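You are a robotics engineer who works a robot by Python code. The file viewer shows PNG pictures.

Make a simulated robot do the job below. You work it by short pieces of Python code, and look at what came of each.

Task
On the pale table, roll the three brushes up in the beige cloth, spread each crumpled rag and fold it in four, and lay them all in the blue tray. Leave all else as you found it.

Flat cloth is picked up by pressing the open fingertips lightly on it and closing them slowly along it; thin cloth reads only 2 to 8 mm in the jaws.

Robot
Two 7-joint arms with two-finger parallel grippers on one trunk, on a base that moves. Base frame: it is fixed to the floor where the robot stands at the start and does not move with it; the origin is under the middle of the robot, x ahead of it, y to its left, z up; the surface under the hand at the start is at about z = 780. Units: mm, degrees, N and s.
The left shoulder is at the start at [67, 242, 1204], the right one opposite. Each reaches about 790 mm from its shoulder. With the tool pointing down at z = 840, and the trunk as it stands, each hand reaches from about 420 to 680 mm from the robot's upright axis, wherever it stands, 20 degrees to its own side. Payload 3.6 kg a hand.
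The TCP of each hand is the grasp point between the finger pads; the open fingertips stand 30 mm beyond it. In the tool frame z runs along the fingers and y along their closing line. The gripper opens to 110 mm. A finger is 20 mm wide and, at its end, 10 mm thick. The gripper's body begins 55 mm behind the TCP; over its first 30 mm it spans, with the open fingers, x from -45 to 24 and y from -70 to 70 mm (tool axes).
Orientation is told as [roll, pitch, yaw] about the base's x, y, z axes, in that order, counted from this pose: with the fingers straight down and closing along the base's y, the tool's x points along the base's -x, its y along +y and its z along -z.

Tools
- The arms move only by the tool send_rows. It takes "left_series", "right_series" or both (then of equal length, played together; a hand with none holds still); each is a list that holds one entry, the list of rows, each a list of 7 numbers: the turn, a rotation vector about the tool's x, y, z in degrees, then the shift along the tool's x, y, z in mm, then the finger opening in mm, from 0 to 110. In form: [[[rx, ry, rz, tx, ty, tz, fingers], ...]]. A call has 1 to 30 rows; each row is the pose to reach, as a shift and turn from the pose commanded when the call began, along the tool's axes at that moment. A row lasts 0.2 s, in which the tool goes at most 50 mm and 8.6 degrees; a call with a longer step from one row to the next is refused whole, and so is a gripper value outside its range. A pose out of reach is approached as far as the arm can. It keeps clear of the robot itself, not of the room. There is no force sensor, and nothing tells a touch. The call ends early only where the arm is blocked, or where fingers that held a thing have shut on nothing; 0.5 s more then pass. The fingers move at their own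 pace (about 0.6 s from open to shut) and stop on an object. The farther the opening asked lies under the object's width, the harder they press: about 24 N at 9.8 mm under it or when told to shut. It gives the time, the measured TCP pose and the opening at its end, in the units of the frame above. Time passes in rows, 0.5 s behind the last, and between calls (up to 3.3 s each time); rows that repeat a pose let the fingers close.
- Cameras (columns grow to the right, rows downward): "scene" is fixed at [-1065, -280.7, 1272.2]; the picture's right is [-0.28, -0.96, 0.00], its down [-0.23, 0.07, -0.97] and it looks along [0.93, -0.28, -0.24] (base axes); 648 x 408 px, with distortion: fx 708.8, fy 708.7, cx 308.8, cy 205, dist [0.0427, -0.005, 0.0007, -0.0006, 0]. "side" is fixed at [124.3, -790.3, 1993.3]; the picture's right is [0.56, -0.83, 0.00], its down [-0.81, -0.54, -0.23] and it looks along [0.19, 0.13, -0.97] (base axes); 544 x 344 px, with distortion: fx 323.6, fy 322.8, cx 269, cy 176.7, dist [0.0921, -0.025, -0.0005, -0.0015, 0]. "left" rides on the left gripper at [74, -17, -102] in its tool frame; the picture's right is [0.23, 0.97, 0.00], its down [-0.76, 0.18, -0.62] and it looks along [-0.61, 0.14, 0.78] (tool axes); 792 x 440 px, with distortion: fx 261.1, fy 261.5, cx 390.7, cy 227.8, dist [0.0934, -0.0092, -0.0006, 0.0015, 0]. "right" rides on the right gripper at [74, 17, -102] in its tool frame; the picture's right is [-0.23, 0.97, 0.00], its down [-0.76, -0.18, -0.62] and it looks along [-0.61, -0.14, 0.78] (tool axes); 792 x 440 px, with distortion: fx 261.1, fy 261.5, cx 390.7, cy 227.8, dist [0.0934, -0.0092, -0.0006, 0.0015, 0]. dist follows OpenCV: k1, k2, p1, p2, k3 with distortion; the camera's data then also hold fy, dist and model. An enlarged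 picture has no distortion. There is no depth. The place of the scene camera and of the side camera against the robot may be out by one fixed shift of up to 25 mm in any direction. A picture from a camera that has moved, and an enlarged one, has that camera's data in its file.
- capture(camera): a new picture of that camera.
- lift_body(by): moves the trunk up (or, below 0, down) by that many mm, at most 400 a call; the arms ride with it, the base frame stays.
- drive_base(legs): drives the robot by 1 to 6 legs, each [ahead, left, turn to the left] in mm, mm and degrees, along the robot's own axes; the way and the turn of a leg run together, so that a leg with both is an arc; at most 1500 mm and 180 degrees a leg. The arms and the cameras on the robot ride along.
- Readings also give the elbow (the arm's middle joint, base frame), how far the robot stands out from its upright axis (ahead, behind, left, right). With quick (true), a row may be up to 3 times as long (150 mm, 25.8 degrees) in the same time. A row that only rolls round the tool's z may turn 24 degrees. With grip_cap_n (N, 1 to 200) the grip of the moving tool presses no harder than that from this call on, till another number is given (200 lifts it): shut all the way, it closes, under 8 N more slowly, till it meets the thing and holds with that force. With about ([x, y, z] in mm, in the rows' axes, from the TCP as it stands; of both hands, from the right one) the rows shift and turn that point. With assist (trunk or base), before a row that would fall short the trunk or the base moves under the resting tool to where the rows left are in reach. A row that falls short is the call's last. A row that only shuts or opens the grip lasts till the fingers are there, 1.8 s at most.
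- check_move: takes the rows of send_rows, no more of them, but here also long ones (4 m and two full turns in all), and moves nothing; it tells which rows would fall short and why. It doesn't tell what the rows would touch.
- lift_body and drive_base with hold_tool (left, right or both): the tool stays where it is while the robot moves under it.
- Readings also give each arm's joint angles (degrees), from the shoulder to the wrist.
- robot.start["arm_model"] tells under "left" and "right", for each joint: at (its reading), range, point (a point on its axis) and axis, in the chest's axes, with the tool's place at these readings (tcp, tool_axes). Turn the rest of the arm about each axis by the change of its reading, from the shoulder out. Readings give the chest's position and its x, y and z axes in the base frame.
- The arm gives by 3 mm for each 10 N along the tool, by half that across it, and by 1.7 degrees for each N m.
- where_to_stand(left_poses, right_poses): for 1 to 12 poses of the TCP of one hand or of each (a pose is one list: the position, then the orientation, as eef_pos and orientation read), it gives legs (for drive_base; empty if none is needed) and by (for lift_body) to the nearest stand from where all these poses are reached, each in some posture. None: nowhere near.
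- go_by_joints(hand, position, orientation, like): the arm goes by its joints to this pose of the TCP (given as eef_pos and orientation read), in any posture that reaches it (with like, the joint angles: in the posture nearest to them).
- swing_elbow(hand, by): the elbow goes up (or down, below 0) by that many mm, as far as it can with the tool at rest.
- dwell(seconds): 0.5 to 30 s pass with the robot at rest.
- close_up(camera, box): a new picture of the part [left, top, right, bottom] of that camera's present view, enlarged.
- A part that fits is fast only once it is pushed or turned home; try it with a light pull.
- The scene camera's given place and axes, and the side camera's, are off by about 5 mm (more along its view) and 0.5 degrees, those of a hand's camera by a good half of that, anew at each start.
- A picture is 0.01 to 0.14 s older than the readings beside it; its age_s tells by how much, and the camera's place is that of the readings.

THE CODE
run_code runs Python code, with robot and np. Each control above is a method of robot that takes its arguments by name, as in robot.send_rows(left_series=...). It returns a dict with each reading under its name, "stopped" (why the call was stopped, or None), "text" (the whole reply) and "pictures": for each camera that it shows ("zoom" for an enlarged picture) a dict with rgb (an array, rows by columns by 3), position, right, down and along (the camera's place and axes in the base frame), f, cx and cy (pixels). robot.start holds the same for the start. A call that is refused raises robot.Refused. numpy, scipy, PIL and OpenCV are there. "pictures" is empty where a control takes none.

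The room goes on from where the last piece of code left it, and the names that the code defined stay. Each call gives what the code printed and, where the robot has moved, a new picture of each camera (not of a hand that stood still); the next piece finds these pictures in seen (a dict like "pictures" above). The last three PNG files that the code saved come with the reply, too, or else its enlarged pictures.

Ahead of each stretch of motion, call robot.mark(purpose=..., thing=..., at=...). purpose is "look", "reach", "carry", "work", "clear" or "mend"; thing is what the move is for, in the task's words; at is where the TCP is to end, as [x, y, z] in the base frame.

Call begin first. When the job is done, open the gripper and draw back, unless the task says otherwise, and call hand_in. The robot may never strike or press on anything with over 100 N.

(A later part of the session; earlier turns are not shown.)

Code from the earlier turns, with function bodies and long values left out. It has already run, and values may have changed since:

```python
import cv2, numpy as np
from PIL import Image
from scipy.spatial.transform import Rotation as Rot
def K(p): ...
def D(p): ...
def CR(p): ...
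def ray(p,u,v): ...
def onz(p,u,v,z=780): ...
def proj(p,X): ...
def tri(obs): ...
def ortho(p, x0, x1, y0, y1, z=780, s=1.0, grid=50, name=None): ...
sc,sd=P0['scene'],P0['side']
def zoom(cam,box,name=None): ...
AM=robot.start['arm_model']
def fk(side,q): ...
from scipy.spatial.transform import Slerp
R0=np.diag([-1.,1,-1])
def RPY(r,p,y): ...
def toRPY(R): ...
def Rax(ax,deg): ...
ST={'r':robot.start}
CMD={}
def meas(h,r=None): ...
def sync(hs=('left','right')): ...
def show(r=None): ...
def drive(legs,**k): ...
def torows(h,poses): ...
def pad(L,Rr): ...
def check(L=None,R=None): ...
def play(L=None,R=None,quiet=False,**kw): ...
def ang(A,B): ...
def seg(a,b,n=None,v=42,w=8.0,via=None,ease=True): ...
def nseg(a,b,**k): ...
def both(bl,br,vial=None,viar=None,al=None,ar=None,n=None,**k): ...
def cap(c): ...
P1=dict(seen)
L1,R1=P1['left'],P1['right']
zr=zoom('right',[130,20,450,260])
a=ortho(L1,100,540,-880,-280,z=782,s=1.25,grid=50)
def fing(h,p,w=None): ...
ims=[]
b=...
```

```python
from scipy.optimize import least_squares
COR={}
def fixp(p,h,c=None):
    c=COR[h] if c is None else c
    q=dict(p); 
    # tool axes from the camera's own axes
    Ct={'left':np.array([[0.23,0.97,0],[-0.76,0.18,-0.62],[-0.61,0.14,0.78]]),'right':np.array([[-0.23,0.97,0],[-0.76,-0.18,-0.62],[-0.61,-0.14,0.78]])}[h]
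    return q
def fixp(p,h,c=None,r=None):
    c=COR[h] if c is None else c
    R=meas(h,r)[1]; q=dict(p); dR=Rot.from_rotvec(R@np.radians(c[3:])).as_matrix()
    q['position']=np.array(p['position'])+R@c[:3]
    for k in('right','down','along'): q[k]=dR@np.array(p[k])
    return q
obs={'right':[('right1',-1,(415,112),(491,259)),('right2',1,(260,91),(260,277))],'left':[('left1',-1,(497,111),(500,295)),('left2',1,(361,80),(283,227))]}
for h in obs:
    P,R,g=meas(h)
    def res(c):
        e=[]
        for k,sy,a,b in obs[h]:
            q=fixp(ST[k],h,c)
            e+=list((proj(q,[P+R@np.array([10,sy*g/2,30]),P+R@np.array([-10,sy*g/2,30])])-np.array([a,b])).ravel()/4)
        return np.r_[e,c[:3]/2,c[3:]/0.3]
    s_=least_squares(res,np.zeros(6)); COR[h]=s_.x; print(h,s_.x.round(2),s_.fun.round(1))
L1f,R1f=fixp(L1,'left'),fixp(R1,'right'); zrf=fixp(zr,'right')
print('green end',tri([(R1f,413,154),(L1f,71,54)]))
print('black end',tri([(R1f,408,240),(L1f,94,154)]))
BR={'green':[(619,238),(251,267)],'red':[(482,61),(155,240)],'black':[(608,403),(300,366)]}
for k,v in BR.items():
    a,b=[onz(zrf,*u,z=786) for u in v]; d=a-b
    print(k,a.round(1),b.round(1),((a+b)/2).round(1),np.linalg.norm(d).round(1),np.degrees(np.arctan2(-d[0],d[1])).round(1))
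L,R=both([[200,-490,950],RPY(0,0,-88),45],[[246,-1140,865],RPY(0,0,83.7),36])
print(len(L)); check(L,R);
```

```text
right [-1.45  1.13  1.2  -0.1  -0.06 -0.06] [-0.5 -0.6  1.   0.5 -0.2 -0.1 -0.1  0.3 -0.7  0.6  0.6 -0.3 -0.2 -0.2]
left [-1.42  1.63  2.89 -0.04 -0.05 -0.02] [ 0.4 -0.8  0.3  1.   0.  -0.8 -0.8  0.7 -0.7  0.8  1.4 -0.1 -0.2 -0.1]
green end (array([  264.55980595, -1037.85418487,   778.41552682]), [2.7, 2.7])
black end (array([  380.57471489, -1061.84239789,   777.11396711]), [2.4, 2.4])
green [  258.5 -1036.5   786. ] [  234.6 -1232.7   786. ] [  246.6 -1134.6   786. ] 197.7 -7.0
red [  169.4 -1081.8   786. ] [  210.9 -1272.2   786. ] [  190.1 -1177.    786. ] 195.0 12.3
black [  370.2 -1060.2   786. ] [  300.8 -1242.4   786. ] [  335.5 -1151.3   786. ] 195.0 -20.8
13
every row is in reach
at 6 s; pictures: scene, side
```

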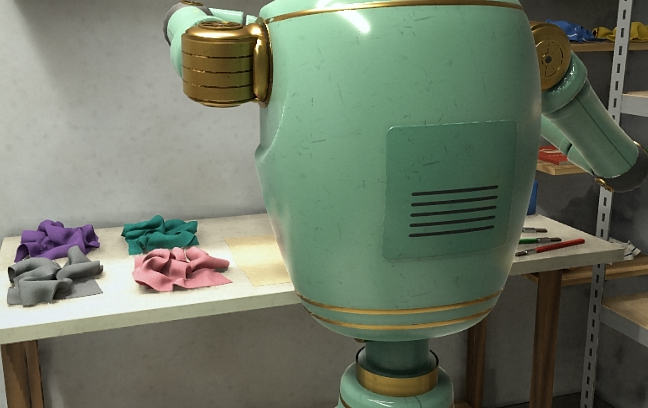

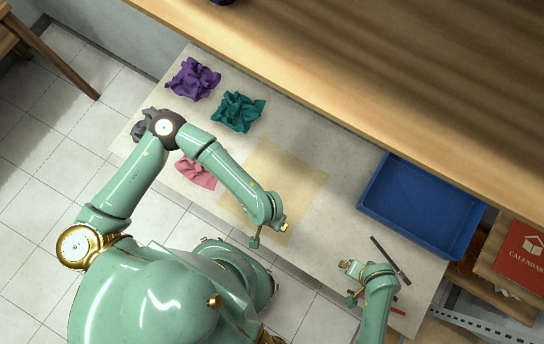

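```python
robot.mark(purpose='reach',thing='green brush',at=[246,-1140,812])
play(L,R);
```

```text
t 8.8 stopped None base [-140.1, -682.2, 1.9] chest [-93.8, -685.1, 1206.1]
  left [200.4, -490.2, 950.1] [0.2, 0.1, -87.9] w 45.1 q [81.2, 51.1, -86.0, 133.3, 112.1, -110.4, 27.8] elb [121.1, -212.0, 1144.1] cmd [ 200. -490.  950.]
  right [246.0, -1140.0, 864.8] [0.2, 0.1, 83.7] w 36.2 q [7.8, 40.6, 13.2, 106.2, 164.9, 144.9, 41.3] elb [-30.9, -1133.0, 971.0] cmd [  246. -1140.   865.]
at 9 s; pictures: scene, right, left, side
```

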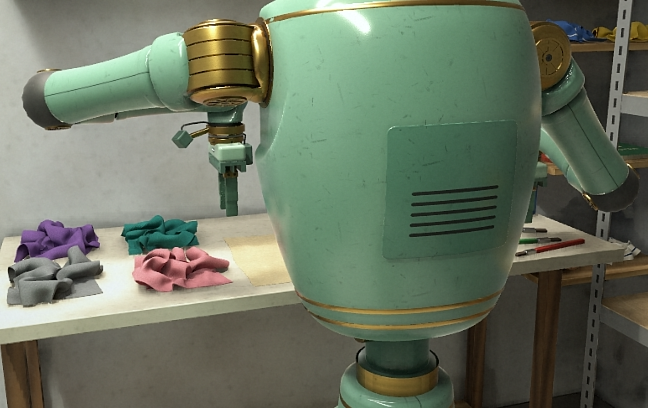

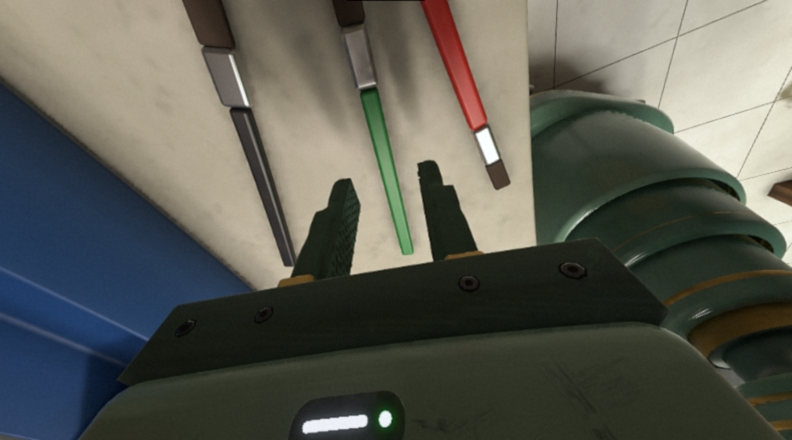

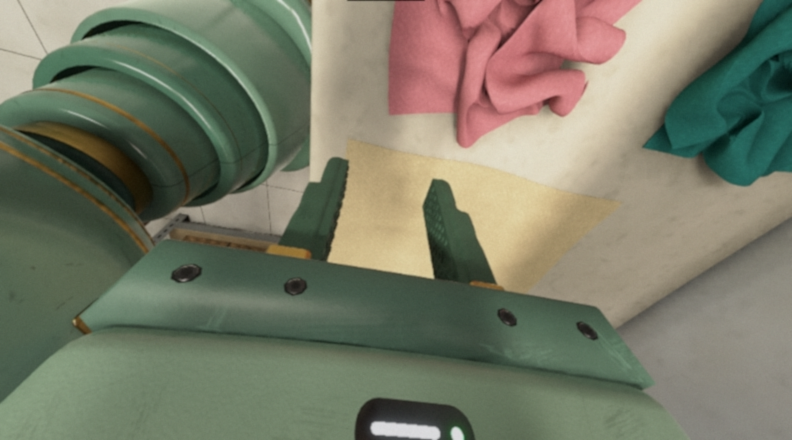

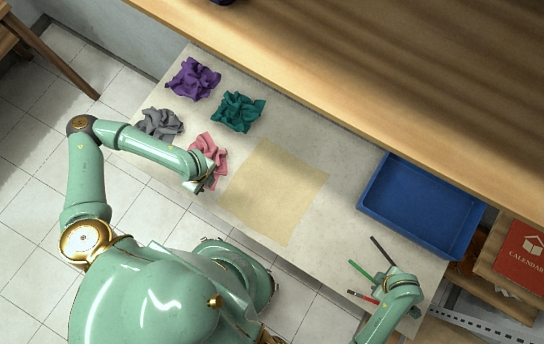

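```python
R2=fixp(seen['right'],'right'); L2=fixp(seen['left'],'left')
z2=fixp(zoom('right',[180,0,560,280],'a.png'),'right')
print(tri([(zrf,619,236),(R2,407,254)]),tri([(zrf,352,260),(R2,368,89)]),tri([(zrf,484,61),(R2,503,188)]),tri([(zrf,608,403),(R2,289,265)]))
print('cloth corners left cam',tri([(L1f,564,100),(L2,347,139)]),tri([(L1f,569,138),(L2,389,114)]))
for zz in (776,780): print(onz(L2,347,139,zz),onz(L2,619,200,zz),onz(L1f,564,100,zz),onz(L1f,295,28,zz))
def chest(r=None):
    r=r or ST['r']; return np.array(r['chest position']),np.array(r['chest axes']).T
def ik(h,p,R,q0,ch=None,wreg=0.02,marg=3):
    cp,cR=ch or chest(); pl=cR.T@(np.array(p)-cp); Rl=cR.T@R
    rg=np.array(AM[h]['range']); lo,hi=rg[:,0]+marg,rg[:,1]-marg
    q0=np.clip(q0,lo+.1,hi-.1)
    def f(q):
        a,b,_=fk(h,q); return np.r_[a-pl,3*np.degrees(Rot.from_matrix(Rl.T@b).as_rotvec()),wreg*(q-q0)]
    s=least_squares(f,q0,bounds=(lo,hi),max_nfev=60); return s.x,np.linalg.norm(s.fun[:6]),cp+cR@fk(h,s.x)[2][3]
for h in('left','right'):
    m=AM[h]; R=np.eye(3); ax=[]
    for i in range(7):
        a=np.array(m['axis'][i]); ax.append((R@a).round(2)); R=R@Rot.from_rotvec(a*np.radians(-m['at'][i])).as_matrix()
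    print(h,ax)
q=np.array(ST['r']['right_joint angles'])
for q0 in (q,[30,50,50,100,-90,-110,-40],[30,50,50,100,0,-110,-40],[30,50,-50,100,90,110,40],[30,50,50,100,-140,110,40]):
    print(np.round(q0),[np.round(x,0) for x in ik('right',[246,-1140,865],RPY(0,0,84),np.array(q0,float))])
```

```text
(array([  261.6312965 , -1035.81724599,   781.75741864]), [2.2, 2.2]) (array([  244.2148274 , -1179.82064515,   781.93071335]), [0.9, 0.9]) (array([  170.65120144, -1080.92621111,   783.79754917]), [1.0, 1.0]) (array([  377.07545731, -1060.63338024,   781.29189051]), [2.1, 2.1])
cloth corners left cam (array([ 165.82725708, -525.44718194,  778.82475316]), [0.5, 0.5]) (array([ 201.39003681, -490.42810952,  779.95514093]), [0.5, 0.5])
[ 166.19057951 -526.6349475   776.        ] [ 489.67052136 -518.8537877   776.        ] [ 165.54854848 -523.56577643  776.        ] [ 178.21569239 -829.04899459  776.        ]
[ 166.42843427 -525.06064669  780.        ] [ 485.18800025 -517.39303335  780.        ] [ 165.19118089 -526.12019363  780.        ] [ 177.71026788 -828.03284352  780.        ]
left [array([ 0., -1.,  0.]), array([1., 0., 0.]), array([-0.,  0.,  1.]), array([-0., -1.,  0.]), array([-0.,  0.,  1.]), array([-0.  , -0.87,  0.5 ]), array([-0.,  0.,  1.])]
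right [array([ 0., -1.,  0.]), array([-1.,  0., -0.]), array([ 0., -0., -1.]), array([ 0., -1.,  0.]), array([ 0., -0., -1.]), array([ 0.  , -0.87, -0.5 ]), array([ 0., -0., -1.])]
[  8.  41.  13. 106. 165. 145.  41.] [array([  8.,  39.,  15., 106., 161., 147.,  37.]), np.float64(0.0), array([  -29., -1126.,   966.])]
[  30   50   50  100  -90 -110  -40] [array([  55.,  -15.,   72.,  106.,   -3., -131., -114.]), np.float64(0.0), array([ 166., -867., 1002.])]
[  30   50   50  100    0 -110  -40] [array([   5.,   51.,    7.,  106.,   99., -129.,  -27.]), np.float64(0.0), array([  -38., -1168.,  1007.])]
[ 30  50 -50 100  90 110  40] [array([ 10.,  35.,  17., 106., 150., 155.,  27.]), np.float64(0.0), array([  -23., -1109.,   953.])]
[  30   50   50  100 -140  110   40] [array([   4.,   58.,    1.,  106., -161.,  118.,   71.]), np.float64(0.0), array([  -38., -1191.,  1040.])]
at 9 s; pictures: a.png
```

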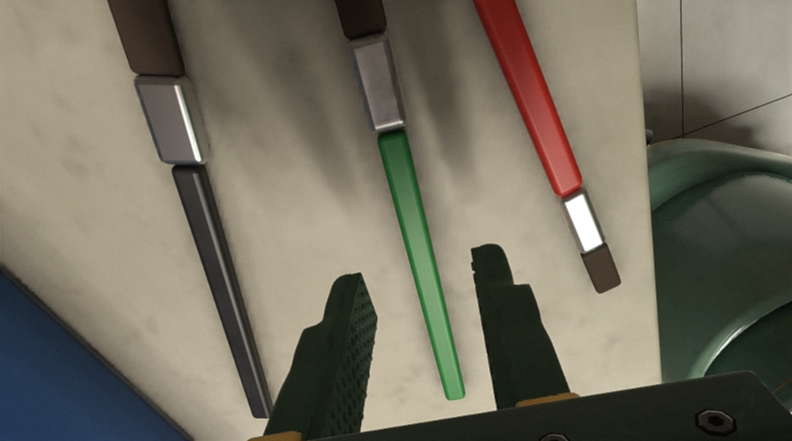

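```python
def hold(p,g,n=1): return [[p[0],p[1],g] for _ in range(n)]
g=[np.array([249.5,-1136,809.]),RPY(0,0,83.1),34]
R=seg(CMD['right'],g,n=4)
R+=hold(g,18)+hold(g,0,2)
play(R=R);
g=CMD['right']
pl=[np.array([252,-677,814.]),RPY(0,0,91.7),0]
R=seg(g,pl,via=[g[0]+[0,0,90],pl[0]+[0,-30,90]],v=46)
print(len(R)); check(R=R)
```

```text
t 11.1 stopped None base [-140.1, -682.2, 1.9] chest [-94.0, -685.0, 1206.4]
  left [200.3, -490.3, 950.2] [0.2, 0.1, -87.8] w 45.1 q [81.2, 51.0, -86.1, 133.2, 112.1, -110.4, 27.9] elb [121.1, -212.0, 1144.1] cmd [ 200. -490.  950.]
  right [249.1, -1135.9, 809.1] [0.2, -0.1, 83.1] w 11.1 q [9.8, 26.2, 18.8, 99.8, 150.7, 141.1, 31.2] elb [-22.8, -1071.0, 929.0] cmd [  249.5 -1136.    809. ]
12
every row is in reach
at 11 s; pictures: scene, right, side
```

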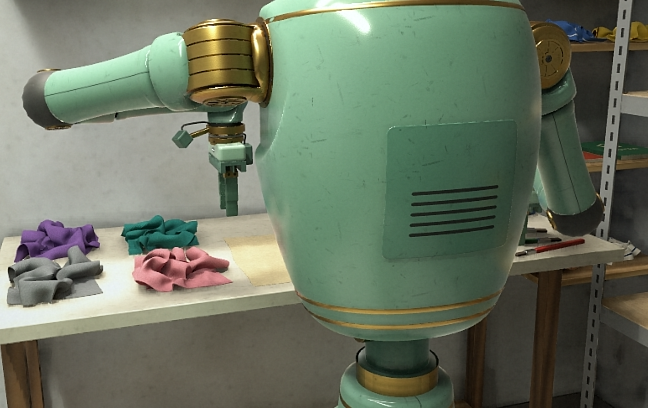

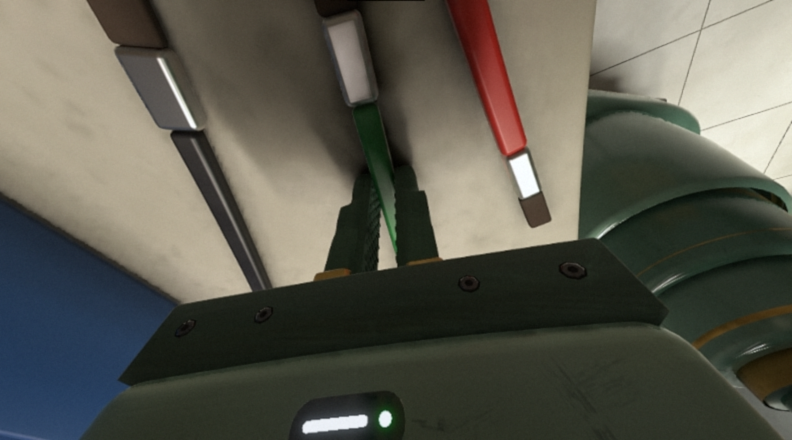

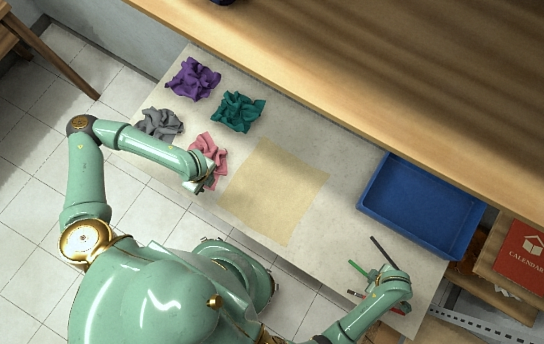

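```python
z3=fixp(zoom('right',[90,0,570,266],'a.png'),'right')
robot.mark(purpose='carry',thing='green brush',at=[252,-677,814])
play(R=R);
print(tri([(R2,229,108),(z3,*proj(z3,[onz(fixp(seen['right'],'right'),173,131,783)])[0])]) )
```

```text
t 14.0 stopped None base [-140.1, -682.2, 1.9] chest [-93.8, -685.0, 1206.3]
  left [200.4, -490.3, 950.2] [0.2, 0.1, -87.8] w 45.1 q [81.2, 51.0, -86.1, 133.2, 112.2, -110.5, 28.0] elb [121.1, -212.0, 1144.1] cmd [ 200. -490.  950.]
  right [251.9, -677.6, 813.9] [-0.2, 0.0, 91.6] w 11.1 q [28.9, -3.3, -43.8, 94.7, 134.4, 146.2, 78.9] elb [64.8, -884.1, 923.0] cmd [ 252. -677.  814.]
(array([  336.45385224, -1196.8090075 ,   776.34623091]), [0.2, 0.2])
at 14 s; pictures: scene, right, side, a.png
```

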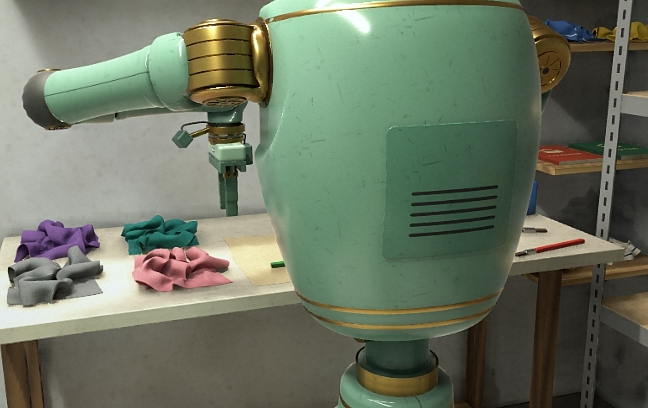

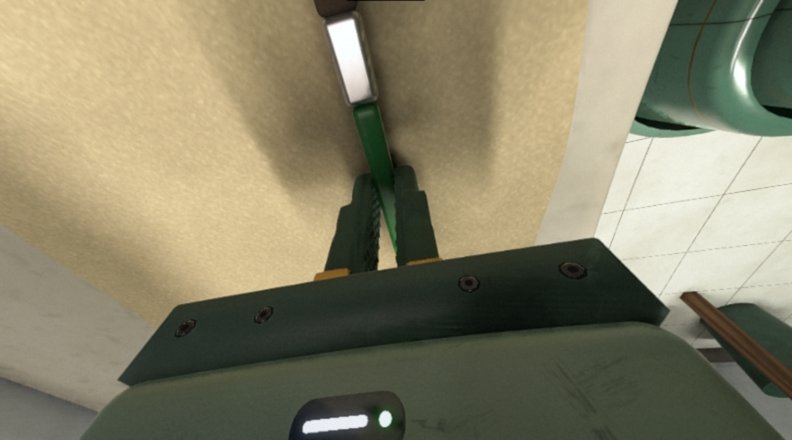

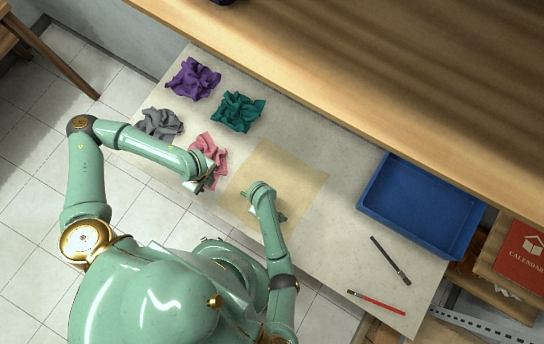

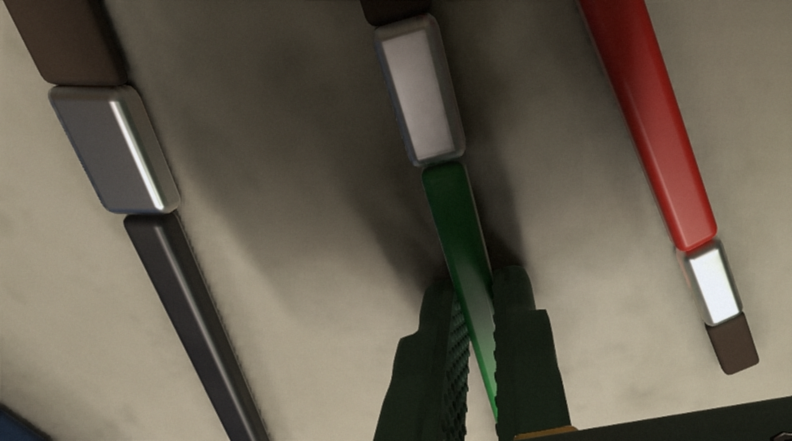

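```python
for a,b in [((172,168),(123,217)),((134,76),(49,86)),((621,286),(759,364)),((597,293),(730,374)),((581,188),(716,240)),((562,197),(684,251))]:
    print(tri([(z2,*a),(z3,*b)]))
a=ortho(z2,140,420,-1290,-1020,z=785,s=2.2,grid=20)
b=ortho(z3,140,420,-1290,-1020,z=785,s=2.2,grid=20)
Image.fromarray(np.hstack([a,b])).save('a.png')
```

```text
(array([  332.15795092, -1196.77879887,   783.75859604]), [0.5, 0.5])
(array([  324.12212153, -1226.70759236,   783.08473944]), [0.4, 0.4])
(array([  165.49996446, -1080.19561455,   782.39781075]), [0.3, 0.3])
(array([  177.70570234, -1084.14312532,   787.8572718 ]), [0.8, 0.8])
(array([  179.24037107, -1135.55855027,   786.94607593]), [0.3, 0.3])
(array([  185.84041454, -1131.36166054,   779.82437103]), [0.1, 0.1])
at 14 s; pictures: a.png
```

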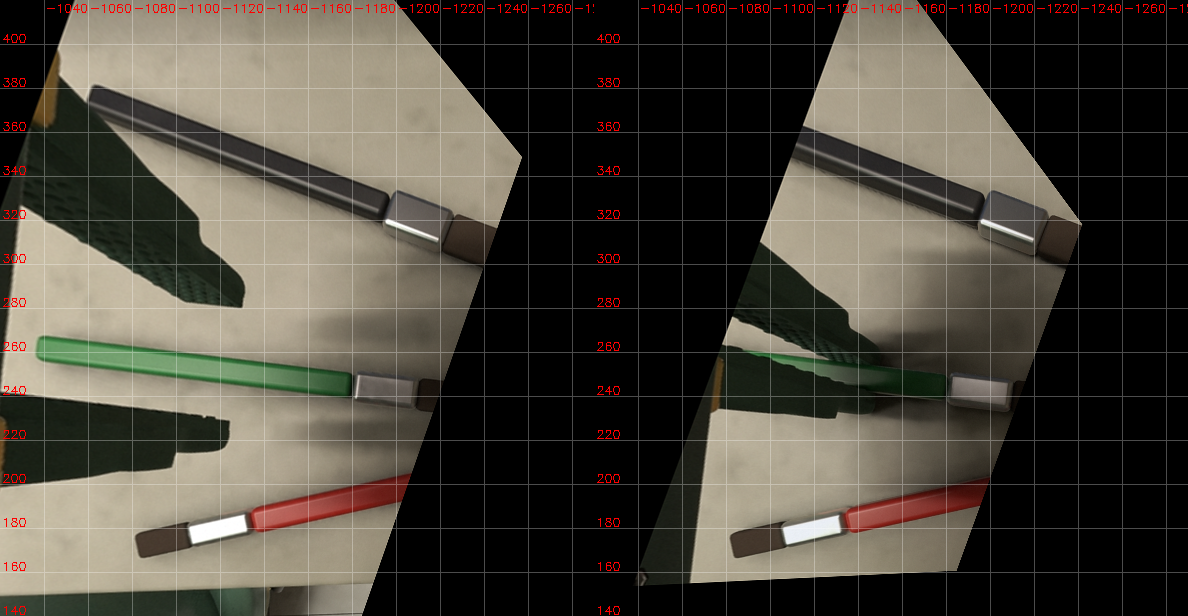

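```python
a=[np.array([252,-677,812.]),RPY(0,0,91.7),0]
R=[a]+hold(a,22,2); a=R[-1]
play(R=R,quiet=True)
robot.mark(purpose='reach',thing='red brush',at=[192.5,-1176,810])
g=[np.array([192.5,-1176,810.]),RPY(0,0,102.3),34]
R=seg(a,g,via=[a[0]+[0,0,100],g[0]+[0,0,110]],v=46)
R+=hold(g,34)+hold(g,18)+hold(g,0,2)
play(R=R);
```

```text
t 19.3 stopped None base [-140.1, -682.2, 1.9] chest [-93.8, -685.1, 1205.9]
  left [199.9, -490.2, 950.0] [0.2, 0.1, -87.8] w 45.1 q [81.3, 51.1, -86.1, 133.4, 112.2, -110.5, 28.1] elb [121.1, -212.0, 1144.1] cmd [ 200. -490.  950.]
  right [192.7, -1176.3, 809.5] [0.0, -0.2, 102.2] w 11.1 q [0.2, 26.8, 29.4, 104.4, 154.7, 140.2, 6.4] elb [-71.0, -1080.0, 930.1] cmd [  192.5 -1176.    810. ]
at 19 s; pictures: scene, right, side
```

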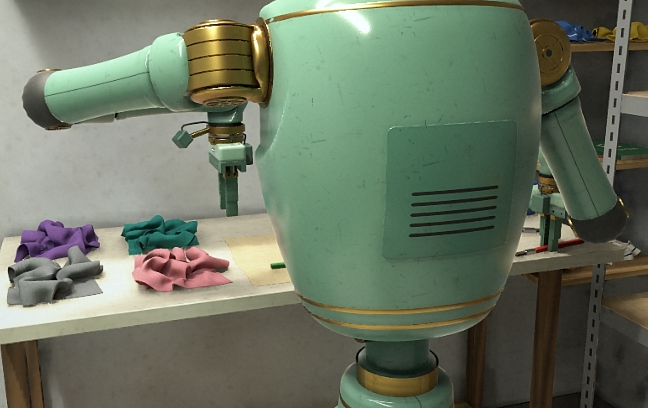

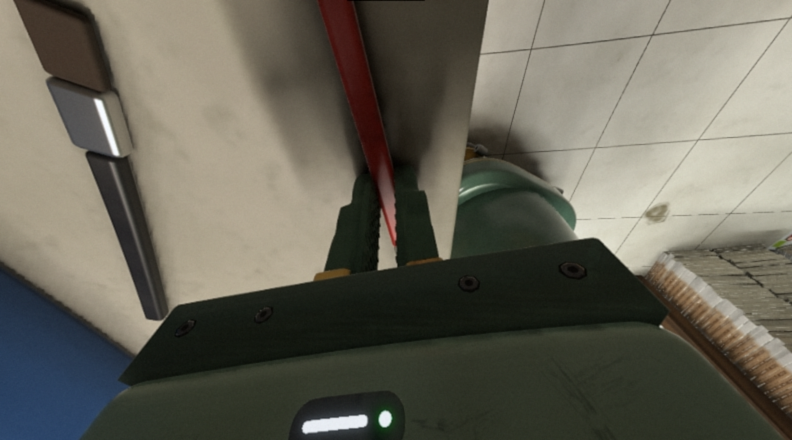

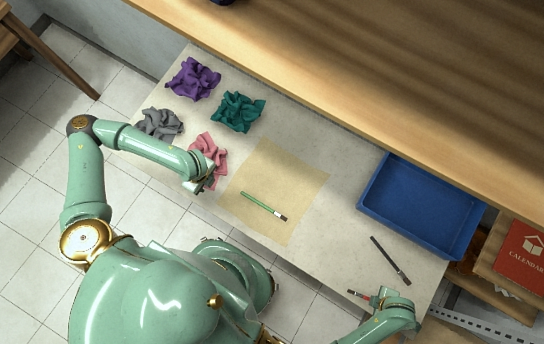

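```python
g=CMD['right']
pl=[np.array([237.5,-677,821.]),RPY(0,0,91.7),0]
robot.mark(purpose='carry',thing='red brush',at=[237.5,-677,819])
R=seg(g,pl,via=[g[0]+[0,0,90],pl[0]+[-10,-30,80]],v=46)
play(R=R);
z=fixp(zoom('right',[230,0,560,270],'a.png'),'right')
```

```text
t 22.3 stopped None base [-140.1, -682.2, 1.9] chest [-93.7, -684.9, 1206.1]
  left [200.0, -490.1, 950.0] [0.2, 0.1, -87.8] w 45.1 q [81.3, 51.1, -86.1, 133.4, 112.1, -110.5, 28.1] elb [121.1, -212.0, 1144.1] cmd [ 200. -490.  950.]
  right [237.5, -676.9, 821.1] [-0.1, -0.1, 91.9] w 11.1 q [29.5, -1.1, -47.1, 98.3, 135.2, 149.5, 80.4] elb [66.9, -893.8, 922.0] cmd [ 237.5 -677.   821. ]
at 22 s; pictures: scene, right, side, a.png
```

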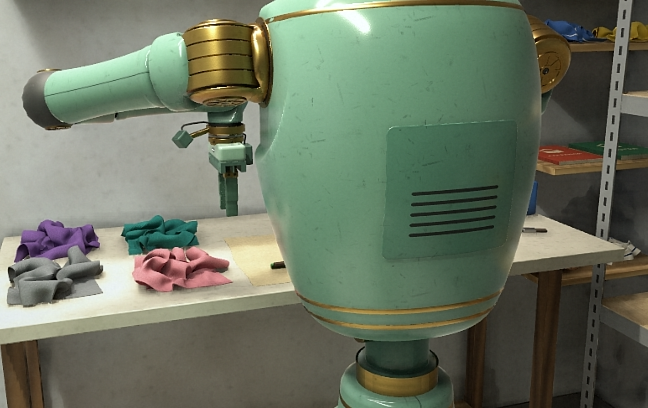

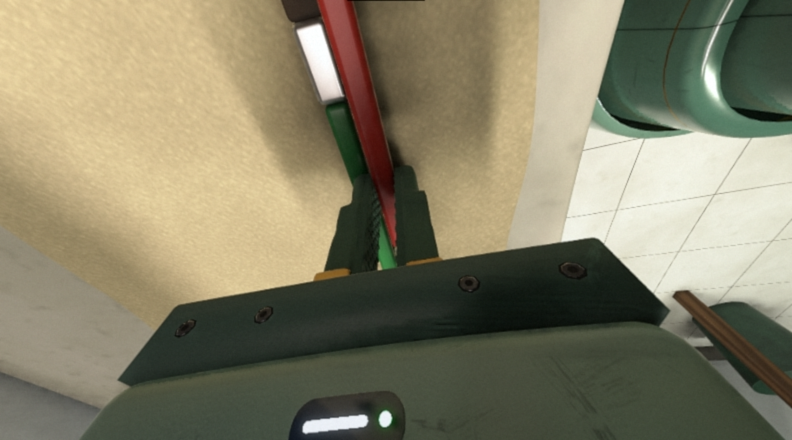

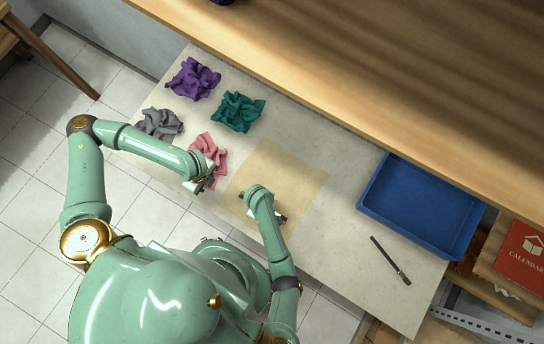

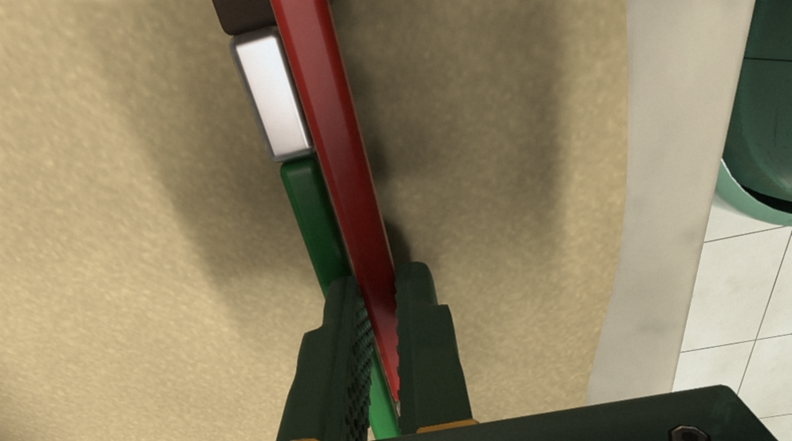

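```python
a=[np.array([236.5,-677,818.5]),RPY(0,0,91.7),0]
R=[a]+hold(a,22,2); a=R[-1]
play(R=R,quiet=True)
robot.mark(purpose='reach',thing='black brush',at=[340,-1153,809])
g=[np.array([340,-1153,809.]),RPY(0,0,69.8),34]
R=seg(a,g,via=[a[0]+[0,0,100],g[0]+[-20,0,110]],v=46)
R+=hold(g,34)+hold(g,18)+hold(g,0,2)
play(R=R);
def top(x0,x1,y0,y1,z=778,s=2.0,grid=20,name='o.png'):
    # side camera top view, corrected
    c=proj(sd,[[x,y,z+SH[2]] for x in(x0,x1) for y in(y0,y1)])
    lo=np.maximum(c.min(0)-2,0); hi=np.minimum(c.max(0)+2,[544,344])
    p=fixs(zoom('side',[*lo,*hi])); ST['top']=p
    ortho(p,x0,x1,y0,y1,z=z,s=s,grid=grid,name=name); return p
SH=np.array([-1.,0,24])
def fixs(p):
    q=dict(p); q['position']=np.array(p['position'])-SH; return q
top(130,520,-860,-490);
```

```text
t 27.6 stopped None base [-140.1, -682.2, 1.9] chest [-93.8, -685.0, 1206.4]
  left [199.8, -490.0, 950.1] [0.2, 0.1, -87.8] w 45.1 q [81.2, 51.1, -86.1, 133.3, 112.1, -110.4, 28.0] elb [121.1, -212.0, 1144.1] cmd [ 200. -490.  950.]
  right [340.2, -1153.1, 808.9] [0.0, 0.1, 69.8] w 11.1 q [30.9, 21.2, 19.0, 76.0, 141.8, 133.1, 39.6] elb [77.0, -1043.0, 950.9] cmd [  340. -1153.   809.]
at 28 s; pictures: scene, right, side, o.png
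```

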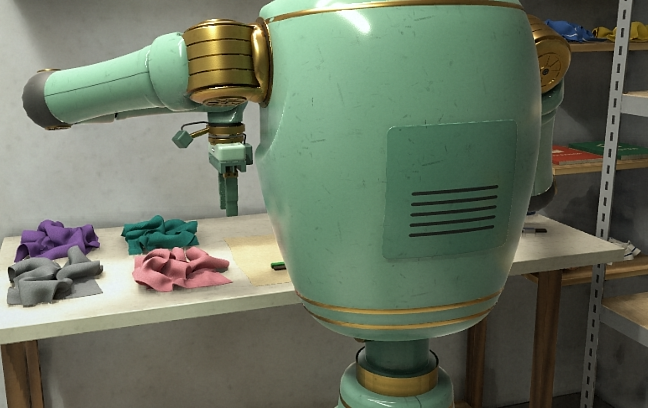

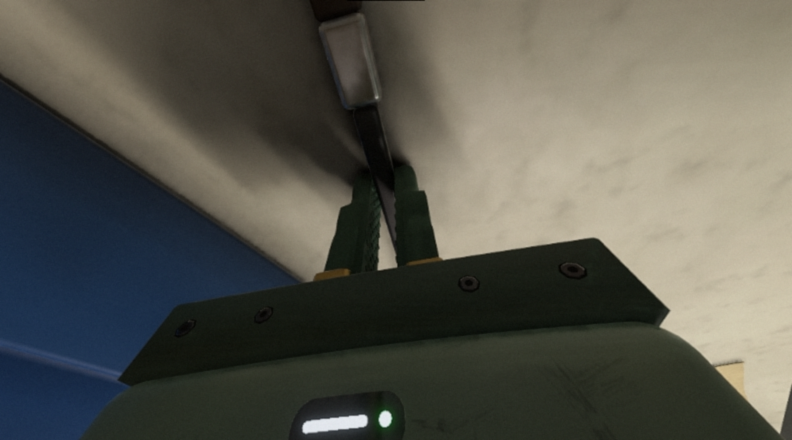

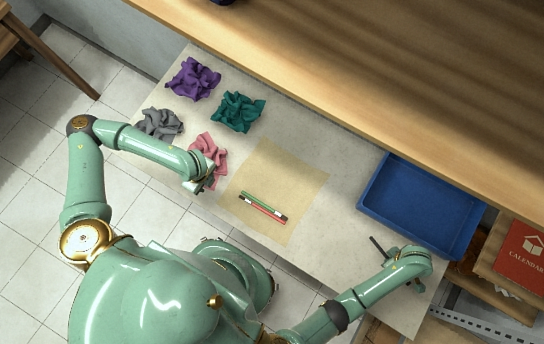

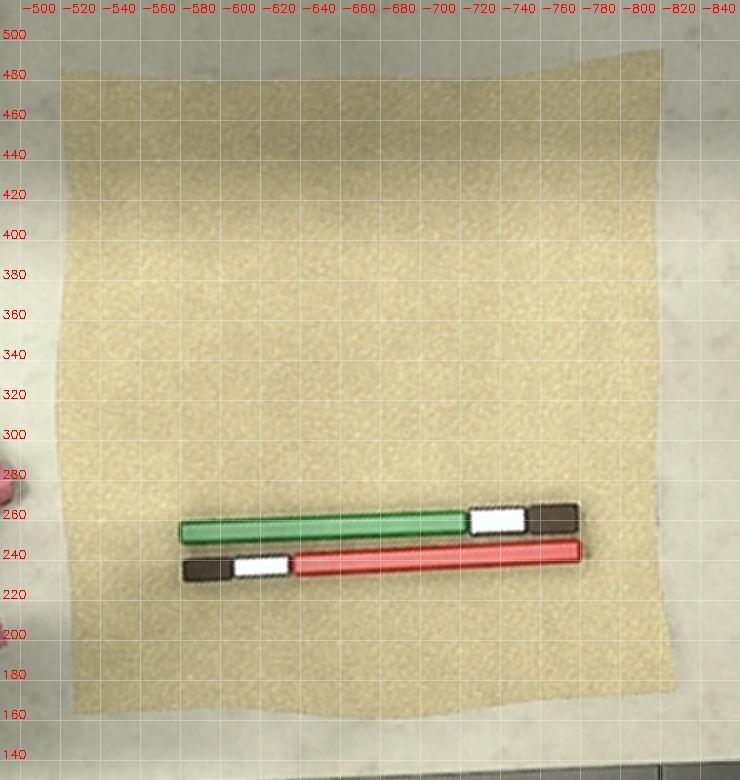

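```python
g=CMD['right']
pl=[np.array([244.5,-676,822.]),RPY(0,0,91.8),0]
robot.mark(purpose='carry',thing='black brush',at=[244.5,-676,820])
R=seg(g,pl,via=[g[0]+[-20,0,90],pl[0]+[0,-20,90]],v=46)
play(R=R);
z=fixp(zoom('right',[230,0,560,270],'a.png'),'right')
```

```text
t 31.0 stopped None base [-140.1, -682.2, 1.9] chest [-93.5, -684.8, 1205.9]
  left [200.1, -489.8, 950.0] [0.2, 0.1, -87.8] w 45.1 q [81.3, 51.1, -86.1, 133.4, 112.2, -110.5, 28.1] elb [121.1, -212.0, 1144.1] cmd [ 200. -490.  950.]
  right [244.4, -676.1, 822.6] [-0.1, 0.0, 91.8] w 11.1 q [30.7, -1.2, -47.0, 97.1, 136.4, 149.0, 80.9] elb [73.1, -893.1, 924.9] cmd [ 244.5 -676.   822. ]
at 31 s; pictures: scene, right, side, a.png
```

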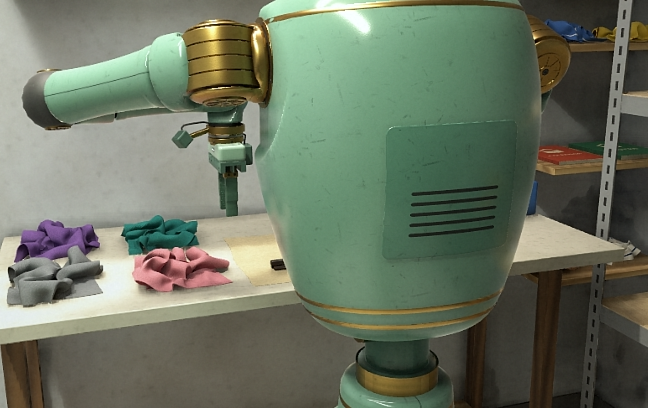

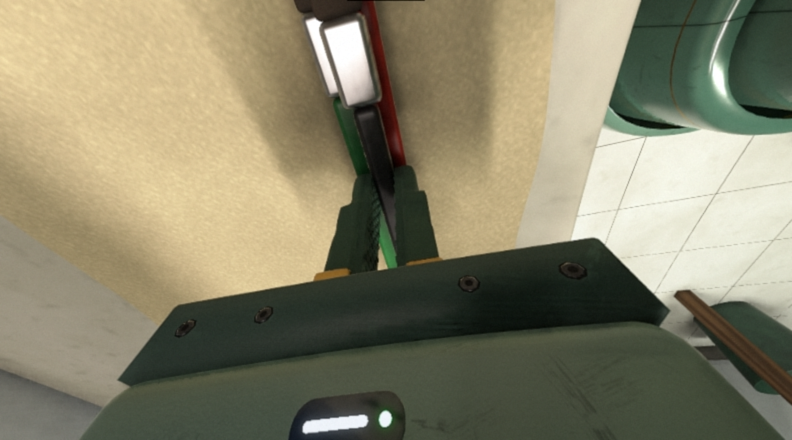

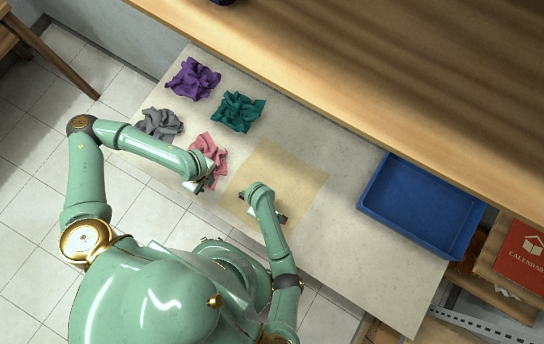

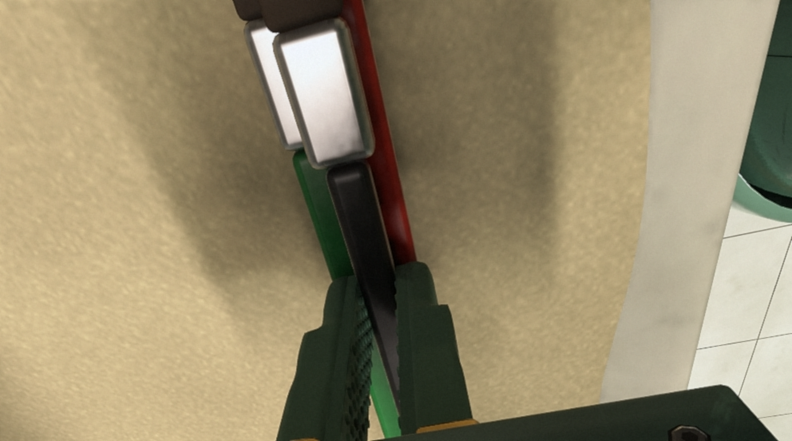

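```python
a=[np.array([244.5,-676,821.5]),RPY(0,0,91.8),0]
R=hold(a,16)+hold(a,24); a=R[-1]
play(R=R,quiet=True)
robot.mark(purpose='reach',thing='beige cloth',at=[192,-782,807])
gl=[np.array([188,-562,812.]),RPY(0,0,-88.2),36]; gr=[np.array([192,-782,812.]),RPY(0,0,91.8),36]
L,R=both(gl,gr,vial=[gl[0]+[0,0,70]],viar=[a[0]+[0,0,60],gr[0]+[0,0,70]],v=32)
L+=[[gl[0]+[0,0,-3],gl[1],36],[gl[0]+[0,0,-5],gl[1],36]]; R+=[[gr[0]+[0,0,-3],gr[1],36],[gr[0]+[0,0,-5],gr[1],36]]
play(L,R);
```

```text
t 34.5 stopped None base [-140.1, -682.2, 1.9] chest [-95.2, -684.9, 1206.1]
  left [188.3, -562.9, 812.2] [0.3, 0.2, -88.3] w 36.5 q [62.1, 34.7, -91.9, 118.4, 85.6, -102.7, 27.8] elb [135.1, -282.0, 1044.1] cmd [ 188. -562.  807.]
  right [192.5, -781.8, 811.8] [0.1, 0.0, 91.8] w 34.8 q [19.6, 16.9, -43.1, 118.0, 140.3, 150.7, 78.9] elb [20.0, -995.1, 909.8] cmd [ 192. -782.  807.]
at 35 s; pictures: scene, right, left, side
```

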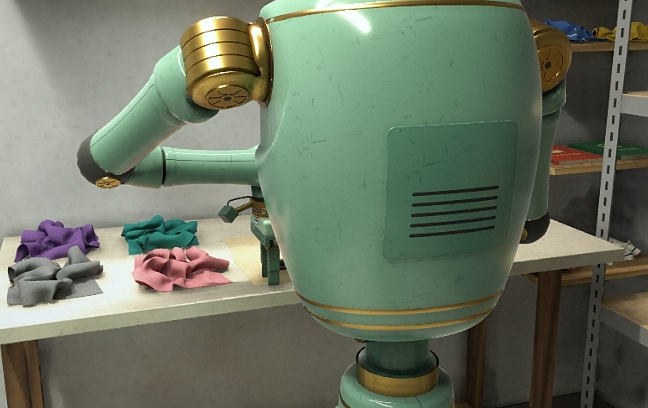

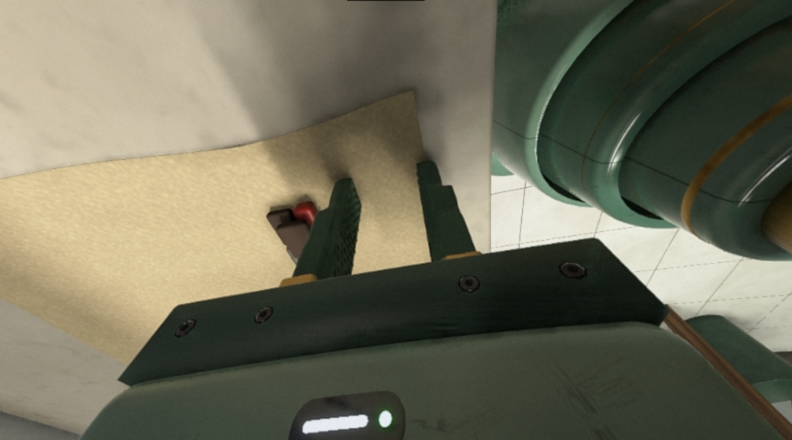

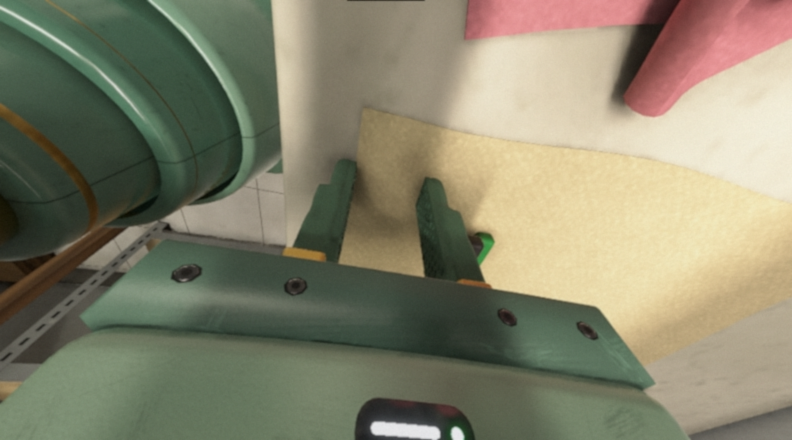

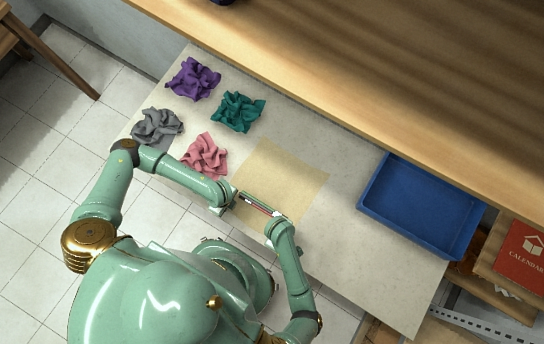

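```python
def hz(h,box=(250,70,550,260)): return fixp(zoom(h,box),h)
def two(box=(250,70,550,260),name='a.png'):
    a,b=hz('left',box),hz('right',box); ST['zl'],ST['zr']=a,b
    hh=min(a['rgb'].shape[0],b['rgb'].shape[0])
    Image.fromarray(np.hstack([a['rgb'][:hh],b['rgb'][:hh]])).save(name); return a,b
two();
```

```text
at 35 s; pictures: a.png
```

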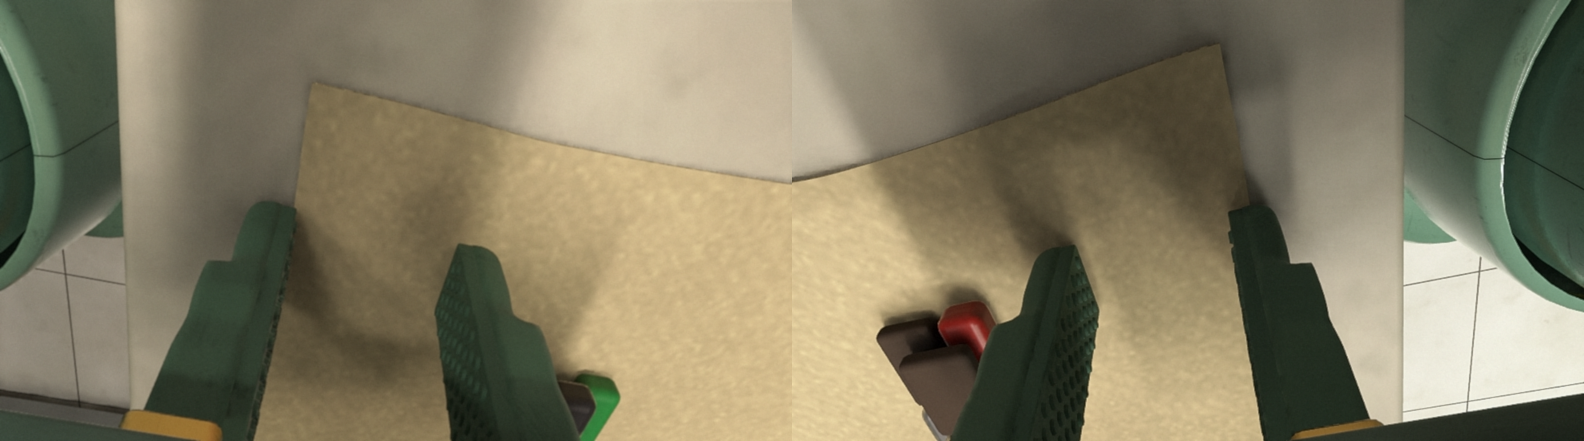

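```python
robot.mark(purpose='work',thing='beige cloth',at=[204,-782,810])
def pinch_rows(p,R,w0,shift,z,step=6):
    n=int(np.ceil(w0/step)); out=[]
    for i in range(1,n+1):
        q=np.array(p,float)+np.array(shift,float)*i/n; q[2]=z
        out.append([q,R,w0*(1-i/n)])
    return out+[out[-1]]
L=pinch_rows(CMD['left'][0],CMD['left'][1],36,[13,0,0],809.5); R=pinch_rows(CMD['right'][0],CMD['right'][1],36,[13,0,0],809.5)
play(L,R); two();
```

```text
t 36.1 stopped None base [-140.1, -682.2, 1.9] chest [-94.7, -684.9, 1205.9]
  left [199.7, -562.2, 812.3] [-0.1, -0.1, -88.2] w 1.9 q [62.6, 34.5, -91.1, 116.3, 86.6, -101.9, 25.5] elb [137.3, -283.0, 1046.1] cmd [ 201.  -562.   809.5]
  right [204.1, -781.9, 812.0] [0.0, -0.3, 91.9] w 8.9 q [20.4, 16.1, -41.9, 116.3, 140.9, 149.9, 77.8] elb [25.3, -990.9, 910.9] cmd [ 205.  -782.   809.5]
at 36 s; pictures: scene, right, left, side, a.png
```

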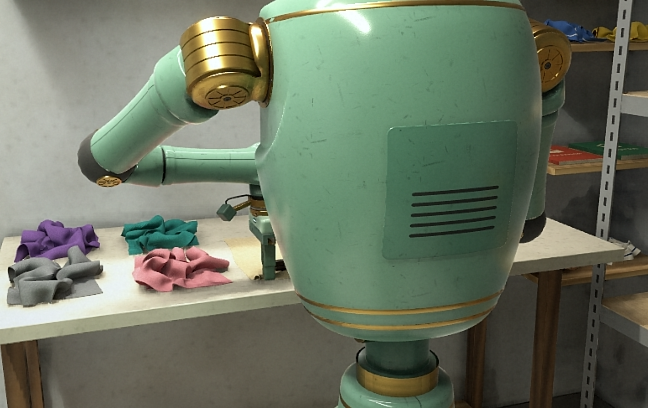

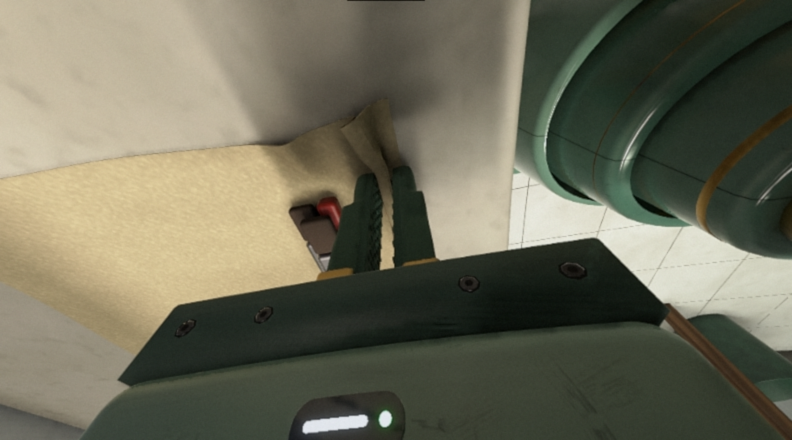

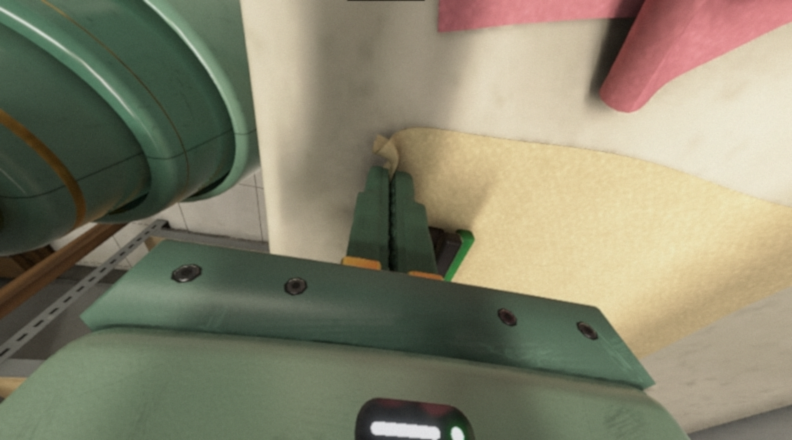

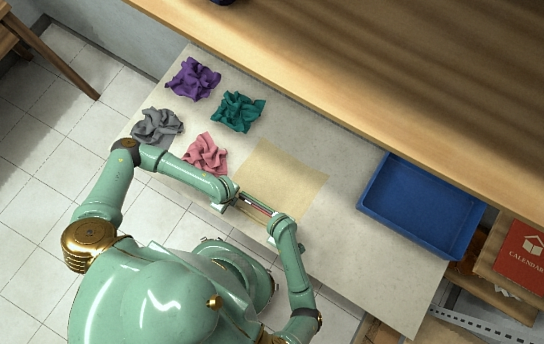

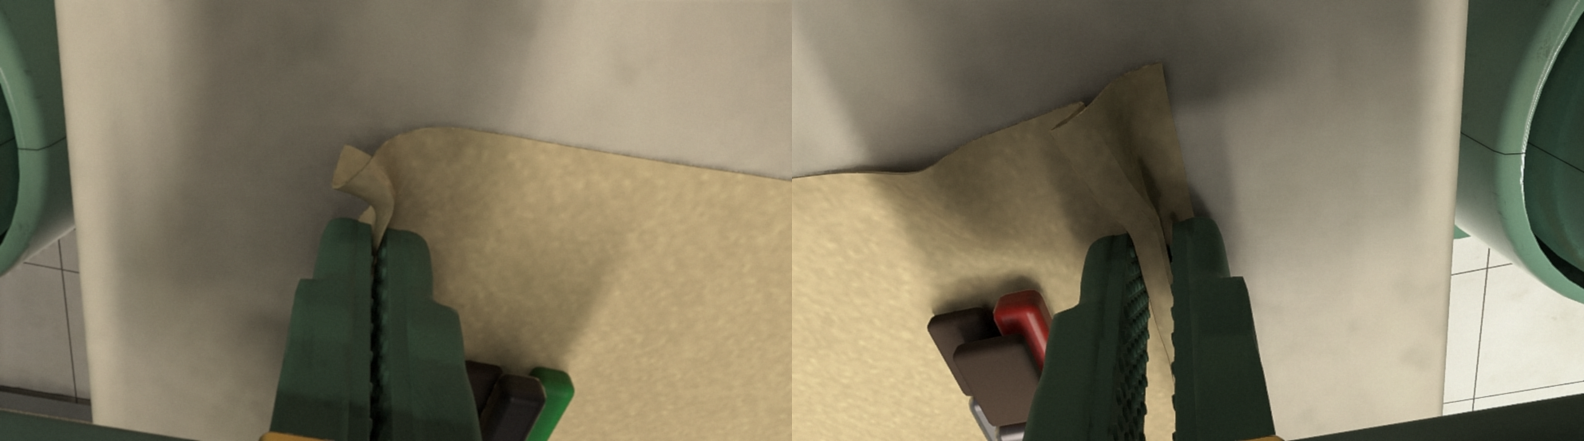

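```python
robot.mark(purpose='work',thing='beige cloth',at=[298,-779,835])
UX=np.array([np.cos(np.radians(1.8)),np.sin(np.radians(1.8)),0])
def arc(h,rx,rz,a1,n,z0=812,u=UX):
    p=CMD[h][0].copy(); p[2]=z0; out=[]
    for a in np.radians(np.linspace(0,a1,n+1)[1:]):
        out.append([p+u*rx*(1-np.cos(a))+np.array([0,0,rz*np.sin(a)]),CMD[h][1],0])
    return out
L=arc('left',51,45,145,9); R=arc('right',51,45,145,9)
play(L,R); two();
```

```text
t 38.4 stopped None base [-140.1, -682.2, 1.9] chest [-93.8, -684.9, 1206.3]
  left [294.0, -559.4, 838.5] [-0.1, -0.1, -88.1] w 1.9 q [68.9, 30.1, -85.5, 100.0, 95.6, -101.7, 11.8] elb [164.1, -303.1, 1070.1] cmd [ 293.7 -559.1  837.8]
  right [298.1, -779.6, 838.1] [-0.1, -0.2, 92.0] w 8.9 q [34.2, 11.5, -38.1, 100.3, 146.0, 149.2, 72.0] elb [94.1, -965.9, 937.9] cmd [ 297.7 -779.1  837.8]
at 39 s; pictures: scene, right, left, side, a.png
```

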